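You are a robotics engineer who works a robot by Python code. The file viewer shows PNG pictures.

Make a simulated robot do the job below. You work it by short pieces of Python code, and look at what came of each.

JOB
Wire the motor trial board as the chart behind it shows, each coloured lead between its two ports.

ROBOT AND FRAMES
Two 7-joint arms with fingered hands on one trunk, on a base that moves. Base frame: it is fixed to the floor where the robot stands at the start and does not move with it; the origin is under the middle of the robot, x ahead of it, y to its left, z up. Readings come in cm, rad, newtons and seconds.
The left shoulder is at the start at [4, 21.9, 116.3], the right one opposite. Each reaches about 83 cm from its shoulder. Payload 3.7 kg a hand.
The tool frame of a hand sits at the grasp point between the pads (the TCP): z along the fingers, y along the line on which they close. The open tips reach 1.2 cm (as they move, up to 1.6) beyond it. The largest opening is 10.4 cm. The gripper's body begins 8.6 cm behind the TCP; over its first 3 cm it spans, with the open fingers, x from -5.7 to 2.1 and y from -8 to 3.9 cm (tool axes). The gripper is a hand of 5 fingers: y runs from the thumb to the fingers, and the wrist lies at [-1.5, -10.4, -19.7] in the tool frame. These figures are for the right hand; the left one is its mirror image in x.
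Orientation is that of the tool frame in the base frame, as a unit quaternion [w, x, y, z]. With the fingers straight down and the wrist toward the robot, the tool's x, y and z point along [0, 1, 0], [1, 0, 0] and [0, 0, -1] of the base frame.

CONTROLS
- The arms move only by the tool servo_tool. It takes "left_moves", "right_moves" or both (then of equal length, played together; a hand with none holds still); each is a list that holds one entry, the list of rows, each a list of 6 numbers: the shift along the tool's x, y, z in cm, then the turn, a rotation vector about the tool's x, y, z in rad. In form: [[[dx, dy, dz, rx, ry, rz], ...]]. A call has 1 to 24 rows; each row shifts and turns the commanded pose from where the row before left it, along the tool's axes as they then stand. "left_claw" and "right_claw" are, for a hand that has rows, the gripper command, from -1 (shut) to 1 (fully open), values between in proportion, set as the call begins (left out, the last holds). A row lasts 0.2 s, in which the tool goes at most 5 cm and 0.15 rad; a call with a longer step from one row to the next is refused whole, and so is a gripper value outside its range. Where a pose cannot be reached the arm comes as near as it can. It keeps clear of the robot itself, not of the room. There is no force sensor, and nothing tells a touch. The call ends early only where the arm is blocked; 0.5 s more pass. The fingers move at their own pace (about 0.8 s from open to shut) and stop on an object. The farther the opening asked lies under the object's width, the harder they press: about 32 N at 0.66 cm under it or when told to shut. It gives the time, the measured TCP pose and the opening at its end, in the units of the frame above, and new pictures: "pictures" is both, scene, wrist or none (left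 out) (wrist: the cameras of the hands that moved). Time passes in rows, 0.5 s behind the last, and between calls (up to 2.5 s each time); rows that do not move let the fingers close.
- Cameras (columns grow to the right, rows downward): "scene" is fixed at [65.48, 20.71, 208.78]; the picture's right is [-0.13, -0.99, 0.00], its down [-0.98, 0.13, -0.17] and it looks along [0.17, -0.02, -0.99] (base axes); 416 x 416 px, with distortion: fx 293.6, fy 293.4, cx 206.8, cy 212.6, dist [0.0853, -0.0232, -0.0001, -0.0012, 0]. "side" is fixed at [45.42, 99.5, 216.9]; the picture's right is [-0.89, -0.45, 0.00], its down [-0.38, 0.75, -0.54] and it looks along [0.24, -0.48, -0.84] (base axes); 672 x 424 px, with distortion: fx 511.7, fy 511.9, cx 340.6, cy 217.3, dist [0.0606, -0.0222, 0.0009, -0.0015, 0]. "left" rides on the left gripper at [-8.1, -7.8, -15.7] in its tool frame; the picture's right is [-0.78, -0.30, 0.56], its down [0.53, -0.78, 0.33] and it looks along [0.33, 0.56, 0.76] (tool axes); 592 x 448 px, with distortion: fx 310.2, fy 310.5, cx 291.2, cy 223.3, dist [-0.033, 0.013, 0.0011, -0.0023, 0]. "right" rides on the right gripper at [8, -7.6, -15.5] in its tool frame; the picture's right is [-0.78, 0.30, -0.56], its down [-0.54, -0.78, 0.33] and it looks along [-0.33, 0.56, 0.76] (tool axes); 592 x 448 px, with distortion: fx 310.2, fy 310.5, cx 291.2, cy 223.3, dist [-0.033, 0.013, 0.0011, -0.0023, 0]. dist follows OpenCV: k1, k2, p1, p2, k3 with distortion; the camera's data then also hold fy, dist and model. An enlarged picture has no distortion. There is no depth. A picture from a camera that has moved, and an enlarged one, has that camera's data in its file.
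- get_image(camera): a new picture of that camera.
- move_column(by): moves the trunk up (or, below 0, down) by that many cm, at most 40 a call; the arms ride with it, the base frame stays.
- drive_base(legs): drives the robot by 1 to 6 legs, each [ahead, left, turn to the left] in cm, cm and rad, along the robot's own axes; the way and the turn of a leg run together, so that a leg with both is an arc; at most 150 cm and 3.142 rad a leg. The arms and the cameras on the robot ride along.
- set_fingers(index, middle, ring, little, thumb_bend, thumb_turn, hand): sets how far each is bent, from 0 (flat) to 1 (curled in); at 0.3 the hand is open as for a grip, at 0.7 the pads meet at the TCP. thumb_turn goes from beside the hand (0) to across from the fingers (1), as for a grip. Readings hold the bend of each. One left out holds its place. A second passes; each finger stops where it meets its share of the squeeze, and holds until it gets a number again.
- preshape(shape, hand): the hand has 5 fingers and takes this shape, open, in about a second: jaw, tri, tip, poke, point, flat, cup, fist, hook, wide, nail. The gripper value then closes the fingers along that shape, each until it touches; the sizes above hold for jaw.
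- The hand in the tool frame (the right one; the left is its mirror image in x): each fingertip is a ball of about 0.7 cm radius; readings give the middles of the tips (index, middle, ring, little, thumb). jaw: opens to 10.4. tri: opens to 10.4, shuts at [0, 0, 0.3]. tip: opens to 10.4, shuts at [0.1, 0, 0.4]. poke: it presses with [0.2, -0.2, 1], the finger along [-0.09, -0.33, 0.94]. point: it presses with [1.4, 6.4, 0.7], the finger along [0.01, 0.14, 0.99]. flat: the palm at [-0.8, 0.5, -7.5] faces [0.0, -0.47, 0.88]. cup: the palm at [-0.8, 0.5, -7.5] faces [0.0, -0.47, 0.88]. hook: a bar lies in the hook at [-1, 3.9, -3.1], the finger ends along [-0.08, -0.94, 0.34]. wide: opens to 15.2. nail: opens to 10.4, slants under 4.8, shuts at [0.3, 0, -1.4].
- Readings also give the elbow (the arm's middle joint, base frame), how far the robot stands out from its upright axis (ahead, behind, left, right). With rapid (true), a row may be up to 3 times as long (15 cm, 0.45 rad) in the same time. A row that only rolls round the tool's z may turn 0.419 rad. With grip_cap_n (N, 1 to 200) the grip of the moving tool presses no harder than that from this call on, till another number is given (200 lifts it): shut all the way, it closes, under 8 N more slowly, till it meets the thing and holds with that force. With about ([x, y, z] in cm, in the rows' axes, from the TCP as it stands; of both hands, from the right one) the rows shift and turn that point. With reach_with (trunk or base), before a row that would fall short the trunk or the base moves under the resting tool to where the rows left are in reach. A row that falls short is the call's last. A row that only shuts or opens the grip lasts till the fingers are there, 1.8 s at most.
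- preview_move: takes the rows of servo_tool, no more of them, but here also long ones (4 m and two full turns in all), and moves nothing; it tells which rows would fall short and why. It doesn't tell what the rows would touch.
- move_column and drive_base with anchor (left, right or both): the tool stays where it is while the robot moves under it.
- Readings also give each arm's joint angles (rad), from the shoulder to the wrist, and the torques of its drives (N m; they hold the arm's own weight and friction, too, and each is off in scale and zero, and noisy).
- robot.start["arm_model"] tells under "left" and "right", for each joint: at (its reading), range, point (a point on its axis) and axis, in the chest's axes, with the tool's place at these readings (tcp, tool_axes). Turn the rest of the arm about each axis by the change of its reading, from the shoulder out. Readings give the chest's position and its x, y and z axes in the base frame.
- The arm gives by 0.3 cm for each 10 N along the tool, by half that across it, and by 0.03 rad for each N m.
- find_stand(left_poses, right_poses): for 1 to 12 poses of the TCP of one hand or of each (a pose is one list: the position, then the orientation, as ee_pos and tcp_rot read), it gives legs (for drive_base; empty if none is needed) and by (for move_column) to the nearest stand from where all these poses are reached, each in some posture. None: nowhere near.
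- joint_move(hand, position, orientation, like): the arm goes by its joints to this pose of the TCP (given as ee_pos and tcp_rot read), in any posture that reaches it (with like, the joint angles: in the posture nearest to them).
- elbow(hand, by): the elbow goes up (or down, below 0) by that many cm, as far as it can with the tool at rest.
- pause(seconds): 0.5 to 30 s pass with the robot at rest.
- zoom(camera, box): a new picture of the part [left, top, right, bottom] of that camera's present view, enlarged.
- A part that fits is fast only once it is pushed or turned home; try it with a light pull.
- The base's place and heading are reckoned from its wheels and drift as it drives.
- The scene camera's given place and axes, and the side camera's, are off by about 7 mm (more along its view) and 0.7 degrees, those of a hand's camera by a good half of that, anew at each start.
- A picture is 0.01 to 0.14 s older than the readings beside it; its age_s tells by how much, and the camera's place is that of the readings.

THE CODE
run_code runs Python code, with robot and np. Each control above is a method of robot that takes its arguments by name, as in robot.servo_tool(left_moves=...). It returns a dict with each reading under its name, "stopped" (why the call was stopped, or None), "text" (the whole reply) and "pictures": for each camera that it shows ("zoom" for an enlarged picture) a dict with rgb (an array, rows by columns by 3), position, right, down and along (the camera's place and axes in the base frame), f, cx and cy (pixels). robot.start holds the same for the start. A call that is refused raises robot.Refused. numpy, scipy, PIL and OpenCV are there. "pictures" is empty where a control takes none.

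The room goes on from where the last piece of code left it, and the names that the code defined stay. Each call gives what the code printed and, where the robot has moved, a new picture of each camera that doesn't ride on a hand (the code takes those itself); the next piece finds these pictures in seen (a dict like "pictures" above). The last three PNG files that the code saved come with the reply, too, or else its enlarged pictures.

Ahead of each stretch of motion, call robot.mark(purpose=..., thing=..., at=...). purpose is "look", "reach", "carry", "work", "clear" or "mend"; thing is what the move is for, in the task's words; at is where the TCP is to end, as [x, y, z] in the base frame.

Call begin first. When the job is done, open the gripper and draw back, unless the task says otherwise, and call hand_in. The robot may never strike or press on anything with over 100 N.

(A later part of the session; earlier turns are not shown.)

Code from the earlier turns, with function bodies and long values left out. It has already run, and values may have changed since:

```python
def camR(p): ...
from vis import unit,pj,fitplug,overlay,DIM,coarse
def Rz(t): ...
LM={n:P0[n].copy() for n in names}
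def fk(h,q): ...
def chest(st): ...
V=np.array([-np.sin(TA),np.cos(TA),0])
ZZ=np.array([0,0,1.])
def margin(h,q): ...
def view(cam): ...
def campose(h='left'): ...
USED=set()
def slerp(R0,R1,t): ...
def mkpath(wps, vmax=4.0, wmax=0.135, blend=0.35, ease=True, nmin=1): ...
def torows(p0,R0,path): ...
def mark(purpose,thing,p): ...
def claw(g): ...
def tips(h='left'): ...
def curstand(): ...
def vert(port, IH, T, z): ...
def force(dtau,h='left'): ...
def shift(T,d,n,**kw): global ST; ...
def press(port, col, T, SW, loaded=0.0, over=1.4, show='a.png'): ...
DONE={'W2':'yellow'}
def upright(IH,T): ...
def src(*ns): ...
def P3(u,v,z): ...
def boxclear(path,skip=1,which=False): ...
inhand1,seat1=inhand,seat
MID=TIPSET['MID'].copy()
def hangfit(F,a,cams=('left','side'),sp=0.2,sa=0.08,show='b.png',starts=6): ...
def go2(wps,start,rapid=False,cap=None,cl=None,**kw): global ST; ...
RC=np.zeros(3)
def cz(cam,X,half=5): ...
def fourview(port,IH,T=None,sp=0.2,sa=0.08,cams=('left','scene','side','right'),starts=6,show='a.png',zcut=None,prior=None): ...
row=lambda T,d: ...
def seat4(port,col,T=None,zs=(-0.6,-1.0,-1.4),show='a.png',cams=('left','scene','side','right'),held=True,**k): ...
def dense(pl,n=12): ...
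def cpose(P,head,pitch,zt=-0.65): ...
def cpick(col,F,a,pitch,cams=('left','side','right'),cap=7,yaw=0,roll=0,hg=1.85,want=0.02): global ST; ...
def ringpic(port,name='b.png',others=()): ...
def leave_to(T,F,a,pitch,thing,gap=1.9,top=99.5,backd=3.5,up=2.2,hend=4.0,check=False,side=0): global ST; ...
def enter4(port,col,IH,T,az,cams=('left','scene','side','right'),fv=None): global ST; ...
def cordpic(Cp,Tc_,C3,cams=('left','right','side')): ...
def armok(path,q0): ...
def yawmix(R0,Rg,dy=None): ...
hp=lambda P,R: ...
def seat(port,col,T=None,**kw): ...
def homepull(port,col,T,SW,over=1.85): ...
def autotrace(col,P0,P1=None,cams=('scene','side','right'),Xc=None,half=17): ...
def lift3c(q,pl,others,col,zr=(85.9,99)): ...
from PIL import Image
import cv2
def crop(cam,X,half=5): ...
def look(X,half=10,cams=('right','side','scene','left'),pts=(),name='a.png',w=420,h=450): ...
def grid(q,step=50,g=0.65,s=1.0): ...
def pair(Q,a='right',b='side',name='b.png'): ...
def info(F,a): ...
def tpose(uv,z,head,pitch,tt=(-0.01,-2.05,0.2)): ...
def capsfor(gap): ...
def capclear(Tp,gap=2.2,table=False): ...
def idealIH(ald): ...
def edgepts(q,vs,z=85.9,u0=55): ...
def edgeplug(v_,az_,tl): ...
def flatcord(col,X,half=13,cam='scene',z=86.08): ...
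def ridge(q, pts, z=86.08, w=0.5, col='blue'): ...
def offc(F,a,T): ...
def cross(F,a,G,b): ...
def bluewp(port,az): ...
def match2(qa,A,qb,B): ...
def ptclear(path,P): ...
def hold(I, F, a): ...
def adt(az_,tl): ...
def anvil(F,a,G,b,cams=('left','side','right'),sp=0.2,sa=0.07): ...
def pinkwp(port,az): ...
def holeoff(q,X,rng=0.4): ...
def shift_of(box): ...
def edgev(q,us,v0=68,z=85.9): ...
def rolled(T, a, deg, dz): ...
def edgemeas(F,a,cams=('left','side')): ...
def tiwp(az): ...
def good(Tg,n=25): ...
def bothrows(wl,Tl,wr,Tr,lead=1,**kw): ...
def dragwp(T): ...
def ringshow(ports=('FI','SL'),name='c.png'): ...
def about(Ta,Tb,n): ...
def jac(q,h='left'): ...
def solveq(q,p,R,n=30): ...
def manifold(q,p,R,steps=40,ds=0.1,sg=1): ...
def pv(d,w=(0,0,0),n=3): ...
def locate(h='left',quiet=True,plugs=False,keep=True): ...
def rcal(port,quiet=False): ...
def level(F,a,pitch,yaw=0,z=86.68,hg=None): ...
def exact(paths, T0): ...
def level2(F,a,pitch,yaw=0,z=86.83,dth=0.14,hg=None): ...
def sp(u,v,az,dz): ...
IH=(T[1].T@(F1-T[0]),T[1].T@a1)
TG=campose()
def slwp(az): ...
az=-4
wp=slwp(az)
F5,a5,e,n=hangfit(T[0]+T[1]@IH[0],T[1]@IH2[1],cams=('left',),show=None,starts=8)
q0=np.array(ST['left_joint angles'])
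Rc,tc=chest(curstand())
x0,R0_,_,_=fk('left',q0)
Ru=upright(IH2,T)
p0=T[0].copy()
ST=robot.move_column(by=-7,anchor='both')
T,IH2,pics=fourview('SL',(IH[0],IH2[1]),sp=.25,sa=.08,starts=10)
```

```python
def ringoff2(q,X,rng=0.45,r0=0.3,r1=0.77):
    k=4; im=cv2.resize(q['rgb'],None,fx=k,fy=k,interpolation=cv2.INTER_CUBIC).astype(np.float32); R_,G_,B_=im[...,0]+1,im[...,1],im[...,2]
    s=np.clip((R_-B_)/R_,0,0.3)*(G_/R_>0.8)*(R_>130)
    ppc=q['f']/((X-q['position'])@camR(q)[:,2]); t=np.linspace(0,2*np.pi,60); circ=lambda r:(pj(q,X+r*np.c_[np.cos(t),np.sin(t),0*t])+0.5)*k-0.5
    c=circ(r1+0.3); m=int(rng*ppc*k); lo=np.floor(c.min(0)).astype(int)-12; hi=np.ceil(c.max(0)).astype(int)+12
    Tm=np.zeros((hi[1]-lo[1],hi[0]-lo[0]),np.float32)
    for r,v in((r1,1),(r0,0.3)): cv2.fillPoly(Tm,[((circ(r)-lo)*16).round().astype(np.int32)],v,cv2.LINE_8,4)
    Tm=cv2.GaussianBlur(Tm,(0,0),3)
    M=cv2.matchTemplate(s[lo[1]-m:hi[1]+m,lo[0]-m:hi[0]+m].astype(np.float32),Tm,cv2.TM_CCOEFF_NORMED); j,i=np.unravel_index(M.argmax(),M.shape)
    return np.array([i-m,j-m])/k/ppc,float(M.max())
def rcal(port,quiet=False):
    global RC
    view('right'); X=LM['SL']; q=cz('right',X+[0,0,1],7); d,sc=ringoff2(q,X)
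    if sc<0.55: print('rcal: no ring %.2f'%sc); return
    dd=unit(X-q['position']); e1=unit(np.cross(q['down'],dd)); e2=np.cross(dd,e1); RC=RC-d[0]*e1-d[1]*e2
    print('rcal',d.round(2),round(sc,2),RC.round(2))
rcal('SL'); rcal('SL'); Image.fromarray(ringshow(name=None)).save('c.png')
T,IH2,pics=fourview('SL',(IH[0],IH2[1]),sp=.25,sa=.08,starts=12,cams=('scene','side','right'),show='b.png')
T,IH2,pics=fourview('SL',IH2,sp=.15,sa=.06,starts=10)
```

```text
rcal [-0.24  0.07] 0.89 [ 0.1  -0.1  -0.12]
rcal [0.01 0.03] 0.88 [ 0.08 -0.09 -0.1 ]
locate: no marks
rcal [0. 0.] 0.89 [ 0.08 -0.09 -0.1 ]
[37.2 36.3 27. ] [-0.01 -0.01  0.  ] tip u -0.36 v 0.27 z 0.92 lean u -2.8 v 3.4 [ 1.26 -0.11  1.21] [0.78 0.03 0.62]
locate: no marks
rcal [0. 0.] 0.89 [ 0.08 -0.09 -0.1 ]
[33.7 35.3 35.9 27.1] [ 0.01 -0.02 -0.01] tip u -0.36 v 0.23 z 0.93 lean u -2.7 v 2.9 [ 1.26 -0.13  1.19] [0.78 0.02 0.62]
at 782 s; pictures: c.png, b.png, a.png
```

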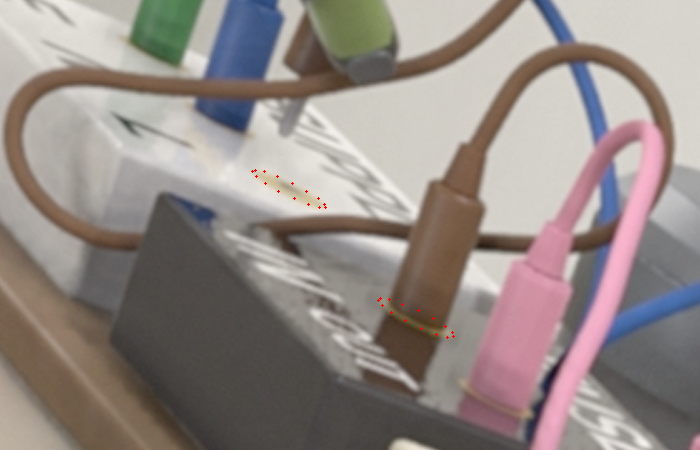

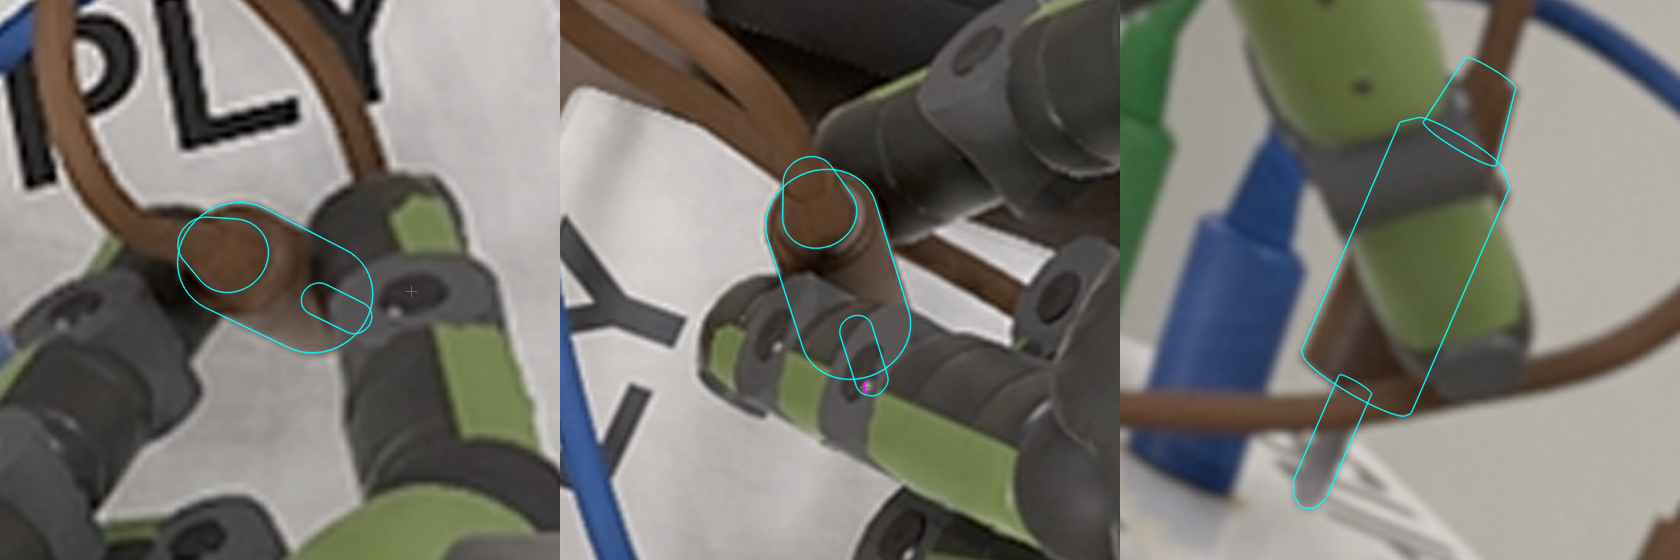

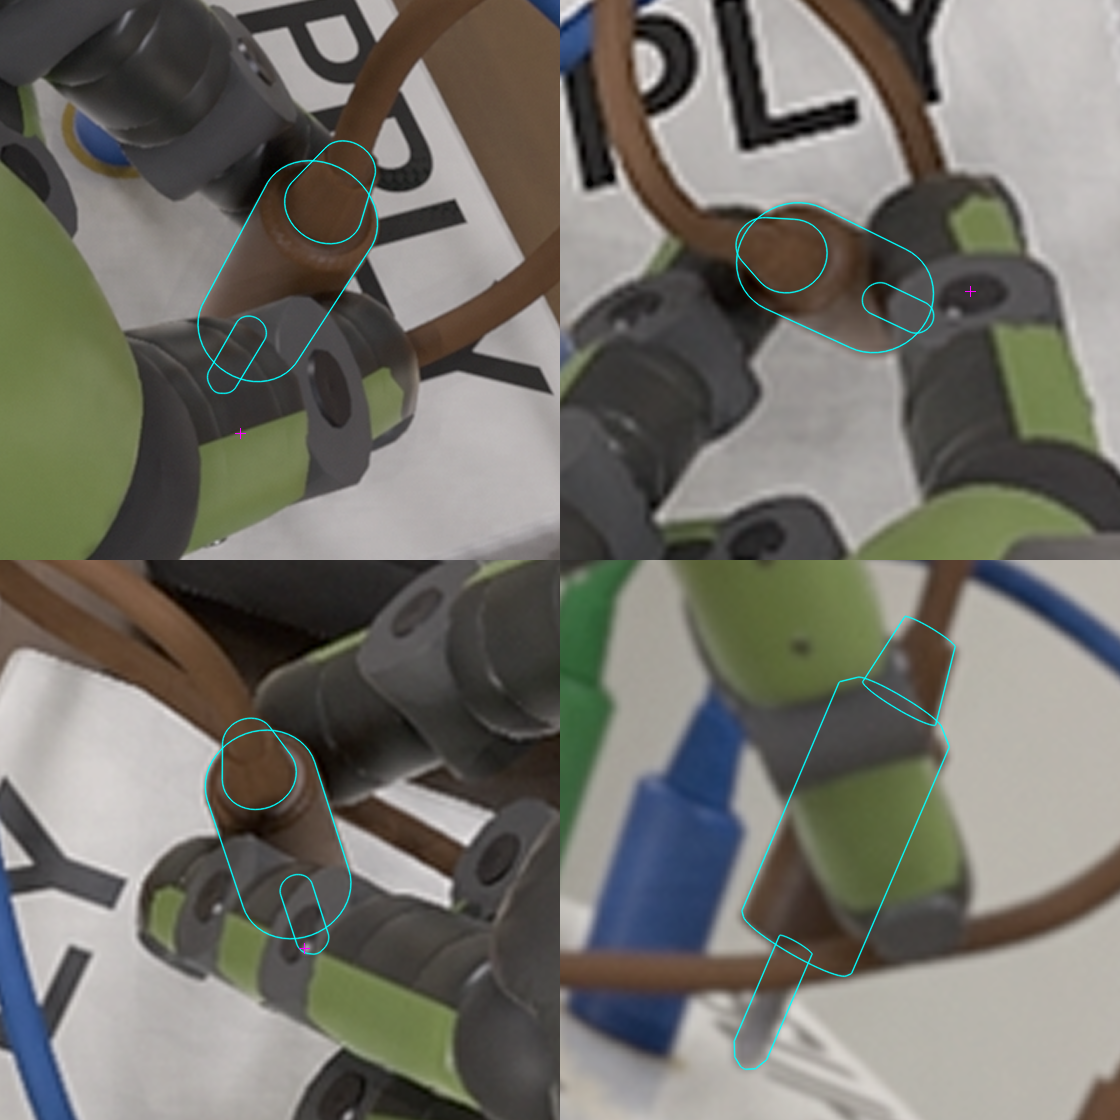

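```python
Ru=slerp(T[1],upright(IH2,T),0.8)
for dy in (0,4,8):
    Rn=Rz(np.radians(dy))@Ru
    print(dy,boxclear([vert('SL',IH2,(None,Rn),h_) for h_ in (0.3,-0.5,-1.5)],1,True),exact([mkpath([T,vert('SL',IH2,(None,Rn),0.3),vert('SL',IH2,(None,Rn),-3.4)],vmax=0.5)],T))
Rn=Rz(np.radians(4))@Ru; az=0
w1=vert('SL',IH2,(None,Rn),0.35); mark('carry','brown lead to SUPPLY L',w1[0])
go2([w1],T,vmax=0.45,wmax=0.04,ease=False)
T,IH2,pics=fourview('SL',IH2,sp=.15,sa=.06,starts=10)
```

```text
0 (0.25, 1, (10, 26)) every row is in reach
4 (0.42, 1, (10, 26)) every row is in reach
8 (0.6, 1, (10, 26)) every row is in reach
go2 3 rows; off [-0.03  0.2  -0.  ] gap 0.0 clock 783.0 q [ 1.88  1.72 -2.16  1.76  0.38 -1.18  2.78] (array([-0.11,  0.78,  0.51]), array([ 0.02, -1.38,  0.37]))
locate: no marks
rcal [ 0.01 -0.01] 0.85 [ 0.07 -0.09 -0.12]
[29.8 32.4 33.2 24.3] [-0.01  0.03  0.01] tip u -0.00 v 0.00 z 0.20 lean u -2.5 v 1.0 [ 1.29 -0.1   1.18] [0.8  0.02 0.6 ]
at 783 s; pictures: scene, side, a.png
```

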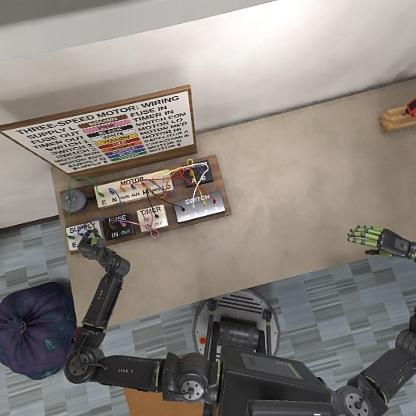

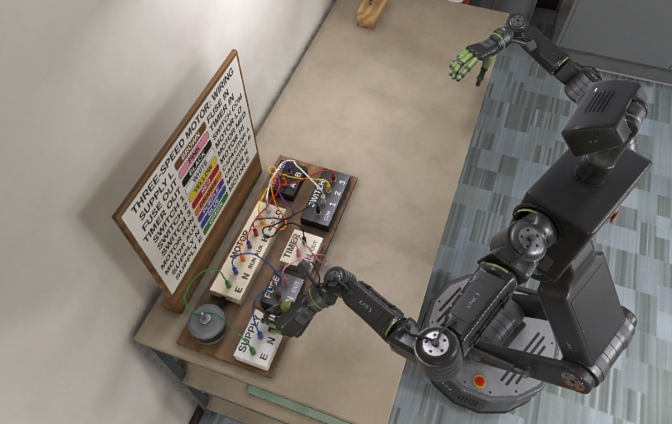

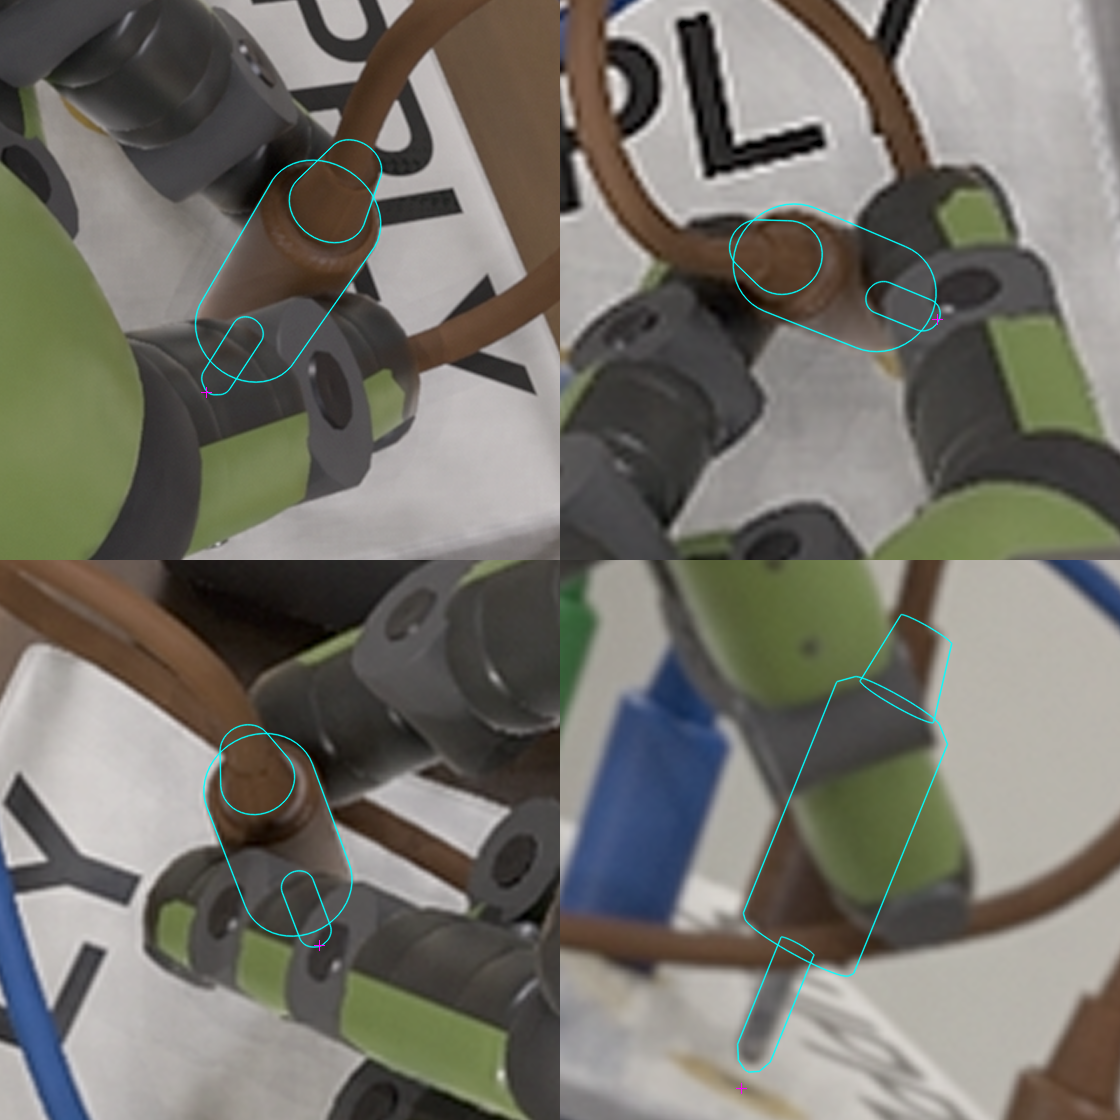

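```python
T,SW=enter4('SL','brown',IH2,T,az)
print(np.round(ST['left_joint angles'],2))
```

```text
(array([-0.11,  0.78,  0.51]), array([ 0.02, -1.38,  0.37])) [0.5 0.3 3. ]
locate: no marks
rcal [ 0.   -0.23] 0.61 [ 0.13 -0.15 -0.33]
[29.5 29.2 30.7 22.2] [-0.01 -0.01  0.  ] tip u 0.05 v -0.08 z -0.32 lean u -0.9 v 0.7 [ 1.27 -0.17  1.17] [0.78 0.02 0.62]
locate: no marks
rcal: no ring 0.23
seat4 SL brown gap 0.76 lean u 1.2 v -0.3 [30.6 30.1 30.4 16.9] [ 0.01 -0.01 -0.01]
force [ 2.  -0.   4.1] pinch rel plug: fw 0.16 side 0.16 up -0.43 (array([-0.2 ,  0.83,  0.48]), array([-0.11, -1.33,  0.4 ]))
[ 1.86  1.7  -2.18  1.75  0.36 -1.16  2.83]
at 785 s; pictures: scene, side, a.png, c.png
```

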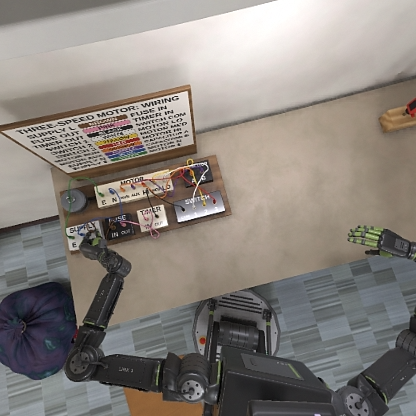

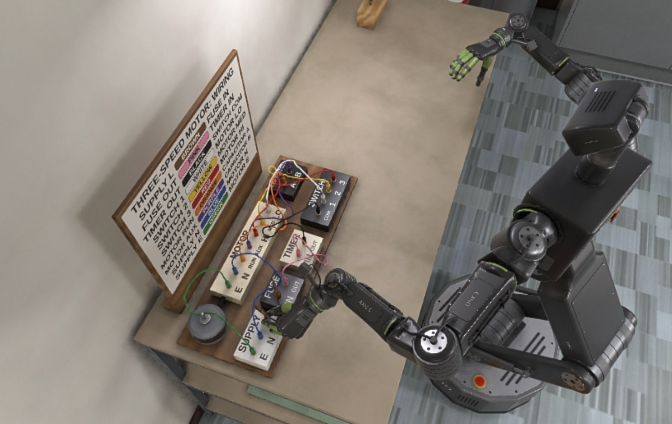

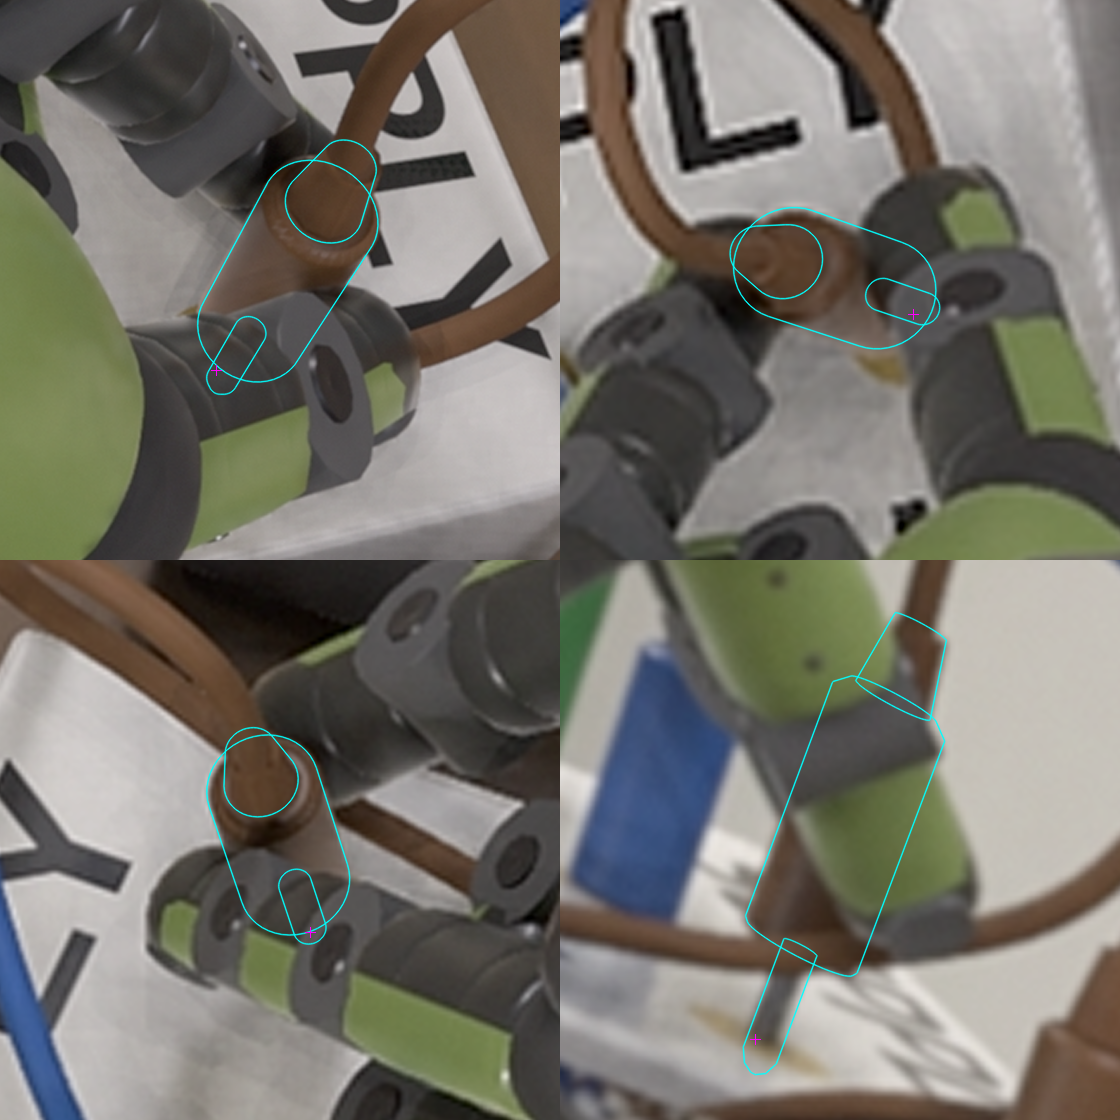

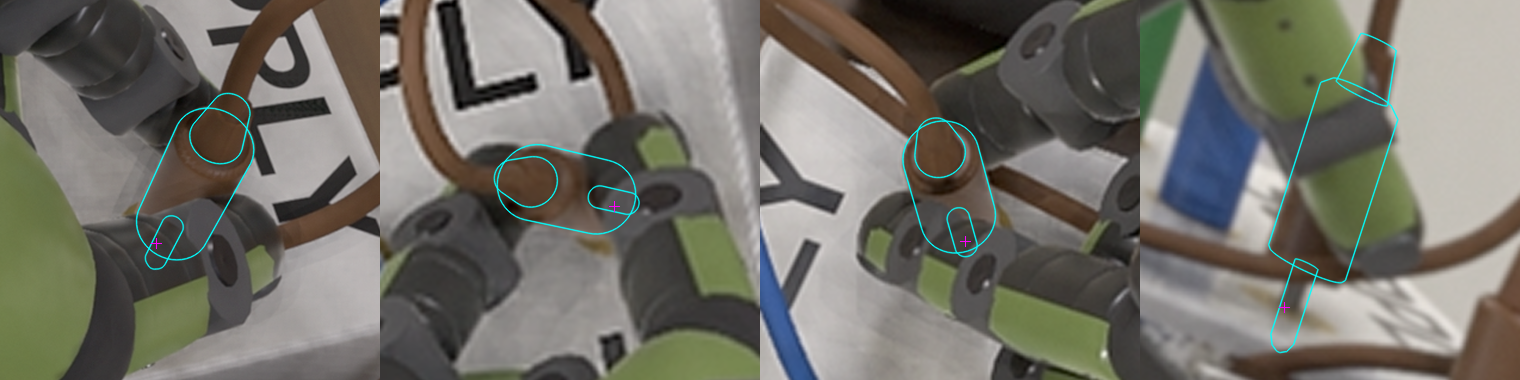

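```python
def rcal(port,quiet=False):
    global RC
    view('right'); X=LM['SL']; q=cz('right',X+[0,0,1],7); d,sc=ringoff2(q,X)
    if sc<0.72: return
    dd=unit(X-q['position']); e1=unit(np.cross(q['down'],dd)); e2=np.cross(dd,e1); RC=RC-d[0]*e1-d[1]*e2
gap=SW[0][2]-LM['SL'][2]; Tf=(T[0]-[0,0,gap],T[1]); print(capclear(Tf,gap=1.0),boxclear([Tf],1,True),robot.preview_move(left_moves=[[row(T,-0.5*ZZ)]*4])['text'][:22])
T,SW,load=press('SL','brown',T,SW,0.3,1.85,show='a.png'); im0=ringpic('SL',None); Image.fromarray(im0).save('b.png'); print(tips(),np.round(ST['left_joint angles'],2))
```

```text
(0.62, 9, 3) (0.45, 0, (10, 26)) every row is in reach

locate: no marks
seat4 SL brown gap 0.01 lean u 1.0 v -0.9 [31.9 23.6 34.6  8.1] [-0.03  0.   -0.  ]
force [ 6.1  1.6 15.2] load 1.45 pinch rel plug: fw 0.33 side -0.17 up -0.42
(array([-0.2 ,  0.83,  0.48]), array([-0.21, -0.91,  0.22])) [ 1.83  1.68 -2.21  1.73  0.33 -1.13  2.9 ]
at 787 s; pictures: scene, side, a.png, b.png
```

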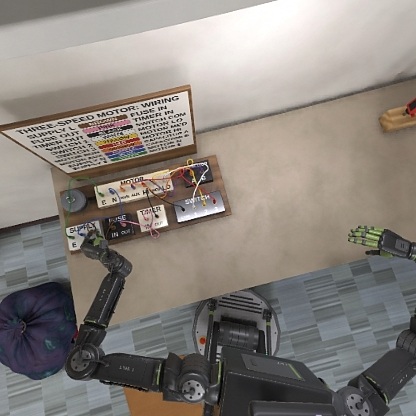

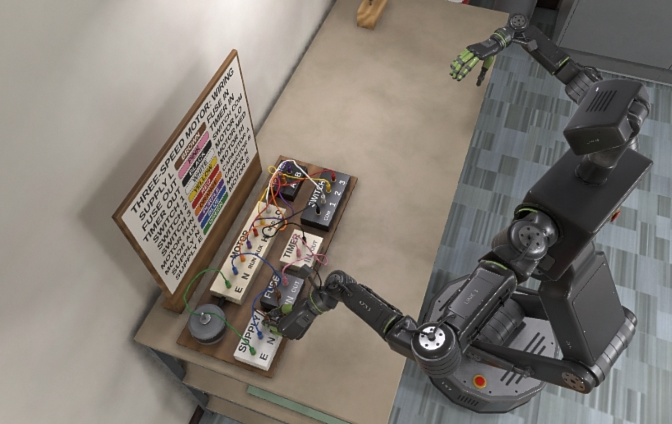

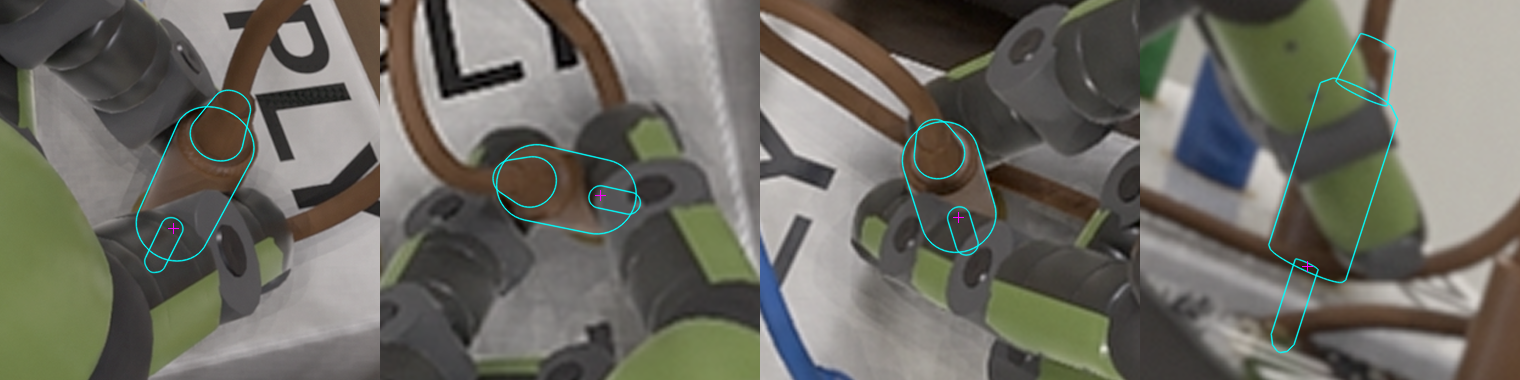

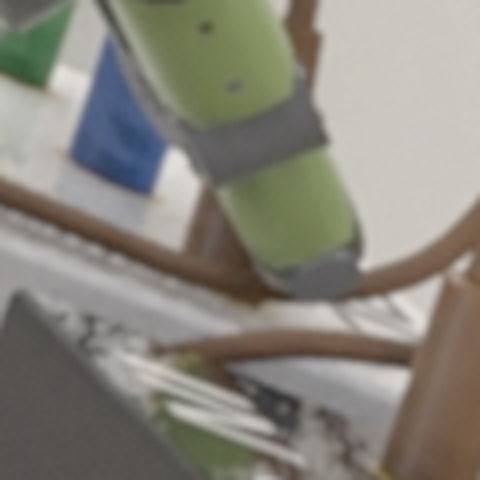

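```python
X=LM['SL']; h0=campose()[0][2]
mark('work','light pull on the brown plug',T[0]+[0,0,0.1]); tq=np.array(ST['left_joint torques']); shift(T,[0,0,load+0.35],3); print('pull',force(np.array(ST['left_joint torques'])-tq),'hand rose %.2f of %.2f'%(campose()[0][2]-h0,load+0.35),tips())
T=locate(keep=False); SW=seat4('SL','brown',T,zs=(-0.9,-1.2,-1.42),show='a.png'); Image.fromarray(np.hstack([im0,ringpic('SL',None)])).save('b.png')
e=T[0]+T[1]@MID-(SW[0]-1.8*SW[1]); print(e)
```

```text
pull [  0.6  -5.9 -26. ] hand rose 0.30 of 1.80 (array([-0.07,  0.79,  0.52]), array([ 0.  , -0.91,  0.19]))
locate: no marks
seat4 SL brown gap 0.12 lean u 3.6 v -2.4 [25.  26.4 29.5 13.6] [-0.02 -0.   -0.02]
[ 0.455 -0.072 -0.228]
at 788 s; pictures: scene, side, a.png, b.png
```

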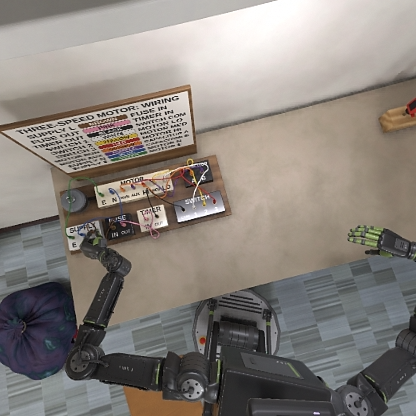

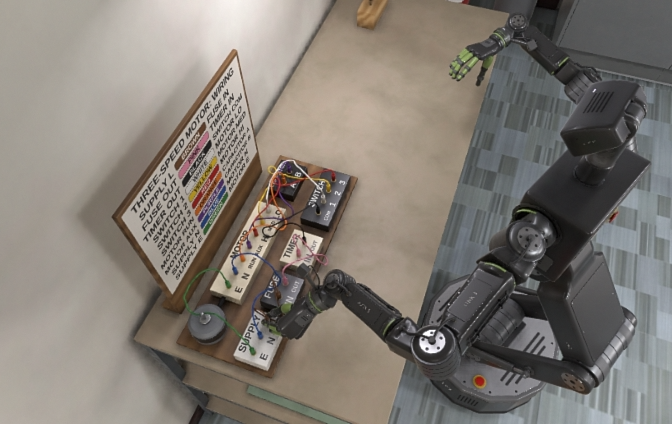

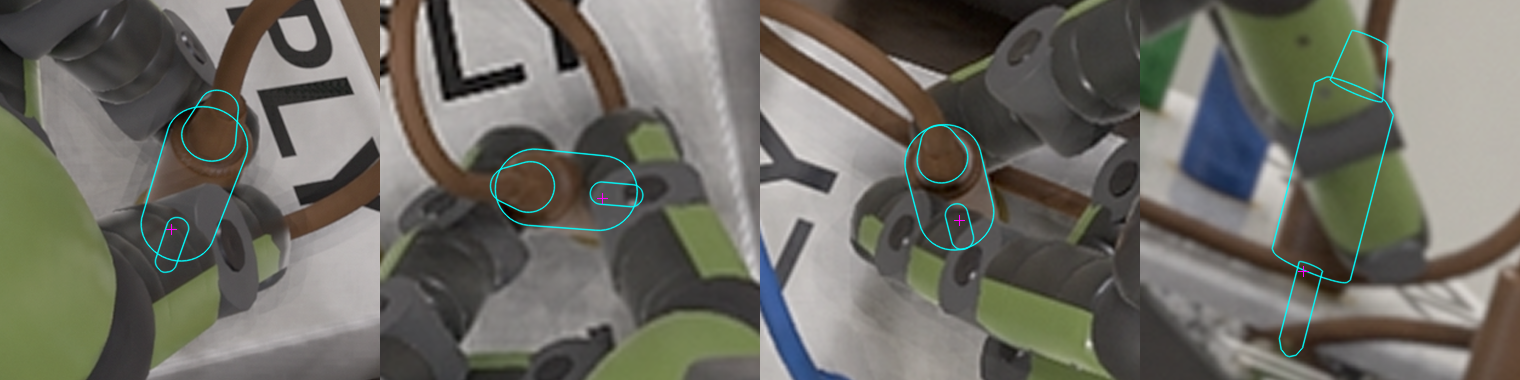

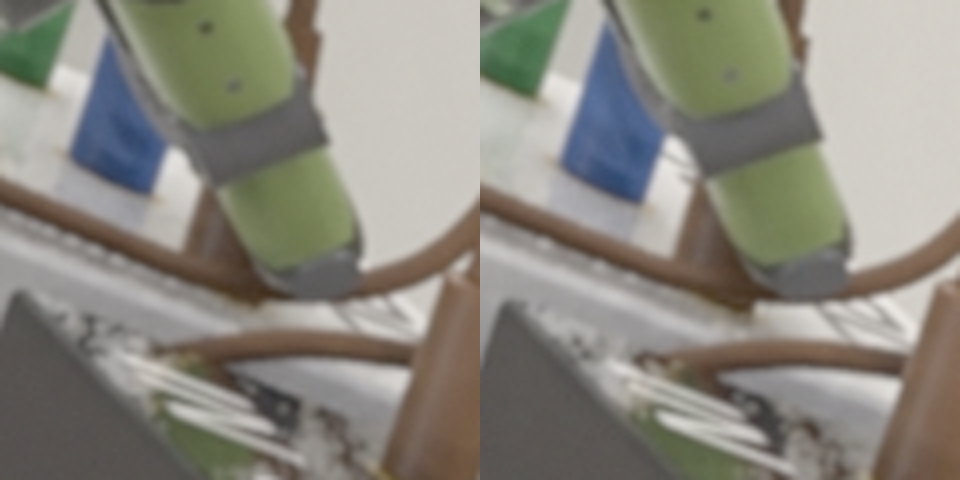

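```python
USED.add('SL'); DONE['SL']='brown'
T=campose(); f=unit([T[1][0,2],T[1][1,2],0])
wp=[(T[0]-2.2*f+[0,0,2.2]-0.2*V,T[1]),(T[0]-7*f+[0,0,7],T[1]),(T[0]-14*f+[0,0,12]-2*V,T[1])]
path=mkpath([T]+wp,vmax=3.5); rows=[[0.]*6]*2+torows(*T,path); r=robot.preview_move(left_moves=[rows])['text'].split('\n')[0]; print(len(rows),r,boxclear(path,1))
assert r.startswith('every')
mark('clear','let go of the brown plug',wp[-1][0])
ST=robot.servo_tool(left_moves=[rows],left_claw=claw(1.7),grip_cap_n=200); print(ST['stopped'],ST['clock'],tips(),np.round(ST['left_joint angles'],2))
view('left'); view('right')
im=look(P3(92,50,92),13,('left','scene','side','right'),[],None,560); Image.fromarray(np.vstack([im[:,:1120],im[:,1120:]])).save('a.png')
```

```text
9 every row is in reach [ 1.22   3.666  6.557  9.602 12.6   15.569 16.79 ]
None 791.0 (array([-0.01,  1.62,  0.37]), array([-0.01, -1.7 ,  0.27])) [ 1.92  2.14 -1.73  2.33  0.52 -1.53  2.41]
at 791 s; pictures: scene, side, a.png
```

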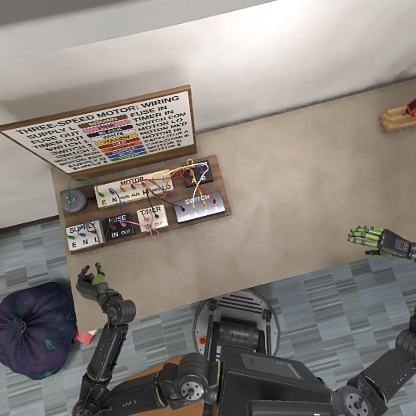

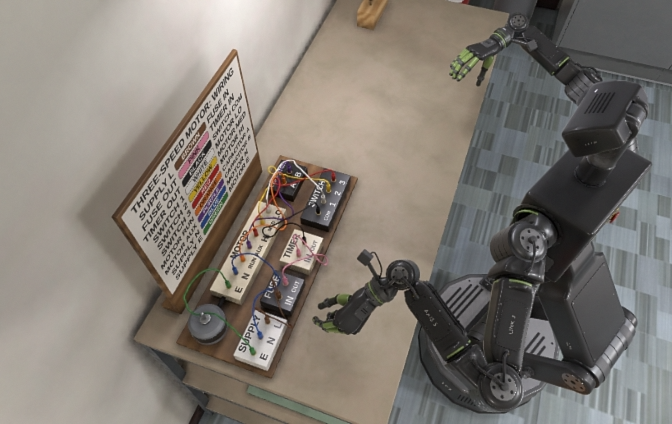

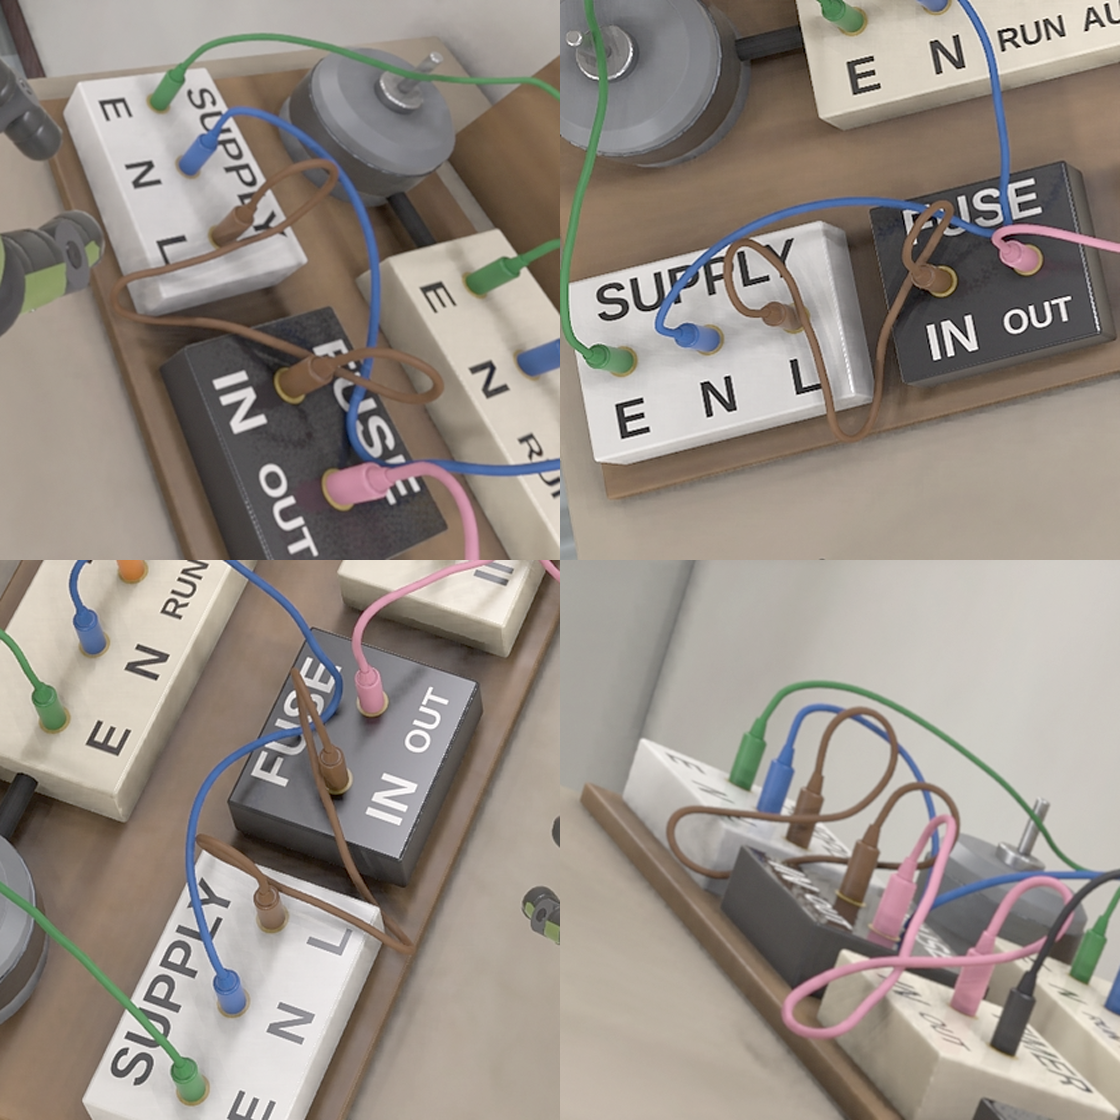

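```python
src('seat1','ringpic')
res={}
for k,col in DONE.items():
    try:
        r=seat1(k,col,cams=('scene','side'),held=False,zs=(-1.0,-1.4),show=None); res[k]=r
    except Exception as e: print(k,'ERR',e)
order=['SE','SN','SL','FI','FO','TI','TO','WC','W1','W2','W3','ME','MN','MR','MA','MH','MM','ML','CA','CB']
view('right'); tiles=[]
for k in order:
    im=cv2.resize(ringpic(k,None),(320,320),interpolation=cv2.INTER_AREA); cv2.putText(im,k+' '+DONE[k],(5,20),cv2.FONT_HERSHEY_SIMPLEX,0.6,(255,0,0),2); tiles.append(im)
Image.fromarray(np.vstack([np.hstack(tiles[i:i+5]) for i in range(0,20,5)])).save('a.png')
z1=robot.zoom(camera='scene',box=[0,80,210,180])['pictures']['zoom']['rgb']; z2=robot.zoom(camera='scene',box=[55,150,235,260])['pictures']['zoom']['rgb']
Image.fromarray(cv2.resize(z1,None,fx=3,fy=3,interpolation=cv2.INTER_CUBIC)).save('b.png')
im=look(P3(98,47,92),21,('scene',),[],None,800); im2=look(P3(98,17,92),21,('scene',),[],None,800); Image.fromarray(np.hstack([im,im2])).save('c.png')
```

```text
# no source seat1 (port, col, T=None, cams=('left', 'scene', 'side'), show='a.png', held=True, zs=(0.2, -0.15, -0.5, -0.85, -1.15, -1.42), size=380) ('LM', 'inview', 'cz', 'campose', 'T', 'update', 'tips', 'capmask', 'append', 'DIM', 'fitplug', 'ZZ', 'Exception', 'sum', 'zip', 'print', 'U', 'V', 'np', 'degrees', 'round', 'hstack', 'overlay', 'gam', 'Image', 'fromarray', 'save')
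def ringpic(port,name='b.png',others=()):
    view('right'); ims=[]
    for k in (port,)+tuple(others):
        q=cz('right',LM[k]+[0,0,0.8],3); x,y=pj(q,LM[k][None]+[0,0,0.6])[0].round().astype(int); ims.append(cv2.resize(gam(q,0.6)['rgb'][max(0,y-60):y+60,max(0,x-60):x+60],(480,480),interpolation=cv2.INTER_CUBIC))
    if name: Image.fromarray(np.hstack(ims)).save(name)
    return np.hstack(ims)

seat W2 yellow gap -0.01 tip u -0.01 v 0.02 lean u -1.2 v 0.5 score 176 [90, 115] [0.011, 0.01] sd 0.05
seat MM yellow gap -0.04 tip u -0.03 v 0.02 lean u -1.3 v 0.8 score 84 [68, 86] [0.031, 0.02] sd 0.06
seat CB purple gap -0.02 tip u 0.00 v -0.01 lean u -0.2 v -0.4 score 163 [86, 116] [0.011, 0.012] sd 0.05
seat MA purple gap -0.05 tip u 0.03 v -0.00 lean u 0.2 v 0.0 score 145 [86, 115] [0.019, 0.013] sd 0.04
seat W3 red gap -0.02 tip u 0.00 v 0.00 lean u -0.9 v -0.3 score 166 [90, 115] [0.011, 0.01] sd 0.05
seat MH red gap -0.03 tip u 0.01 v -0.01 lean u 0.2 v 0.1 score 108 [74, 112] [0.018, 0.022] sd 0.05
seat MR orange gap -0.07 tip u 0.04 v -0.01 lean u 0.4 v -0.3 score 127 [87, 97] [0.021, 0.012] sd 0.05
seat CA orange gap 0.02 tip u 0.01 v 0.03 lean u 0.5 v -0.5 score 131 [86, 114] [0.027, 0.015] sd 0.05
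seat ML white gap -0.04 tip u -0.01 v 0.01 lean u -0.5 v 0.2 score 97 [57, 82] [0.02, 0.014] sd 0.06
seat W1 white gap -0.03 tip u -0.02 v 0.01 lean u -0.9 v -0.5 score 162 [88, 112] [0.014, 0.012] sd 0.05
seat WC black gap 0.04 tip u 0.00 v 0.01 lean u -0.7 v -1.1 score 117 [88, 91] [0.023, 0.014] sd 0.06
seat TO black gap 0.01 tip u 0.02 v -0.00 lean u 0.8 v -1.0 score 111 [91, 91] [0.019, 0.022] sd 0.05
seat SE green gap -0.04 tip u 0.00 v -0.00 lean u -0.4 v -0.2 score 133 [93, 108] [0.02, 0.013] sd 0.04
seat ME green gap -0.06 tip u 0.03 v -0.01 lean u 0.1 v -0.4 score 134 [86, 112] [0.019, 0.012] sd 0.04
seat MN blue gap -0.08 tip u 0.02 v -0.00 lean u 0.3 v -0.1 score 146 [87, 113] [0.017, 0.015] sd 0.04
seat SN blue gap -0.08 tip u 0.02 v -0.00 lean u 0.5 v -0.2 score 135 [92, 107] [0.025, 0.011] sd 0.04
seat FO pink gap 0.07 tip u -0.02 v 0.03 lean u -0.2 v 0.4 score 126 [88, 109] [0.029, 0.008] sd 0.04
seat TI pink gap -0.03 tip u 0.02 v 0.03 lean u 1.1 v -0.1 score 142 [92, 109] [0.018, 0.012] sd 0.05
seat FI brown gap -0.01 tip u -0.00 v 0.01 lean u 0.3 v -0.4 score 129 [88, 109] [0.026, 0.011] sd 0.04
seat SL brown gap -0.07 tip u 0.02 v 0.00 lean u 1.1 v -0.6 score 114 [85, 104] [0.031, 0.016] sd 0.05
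at 791 s; pictures: a.png, b.png, c.png
```

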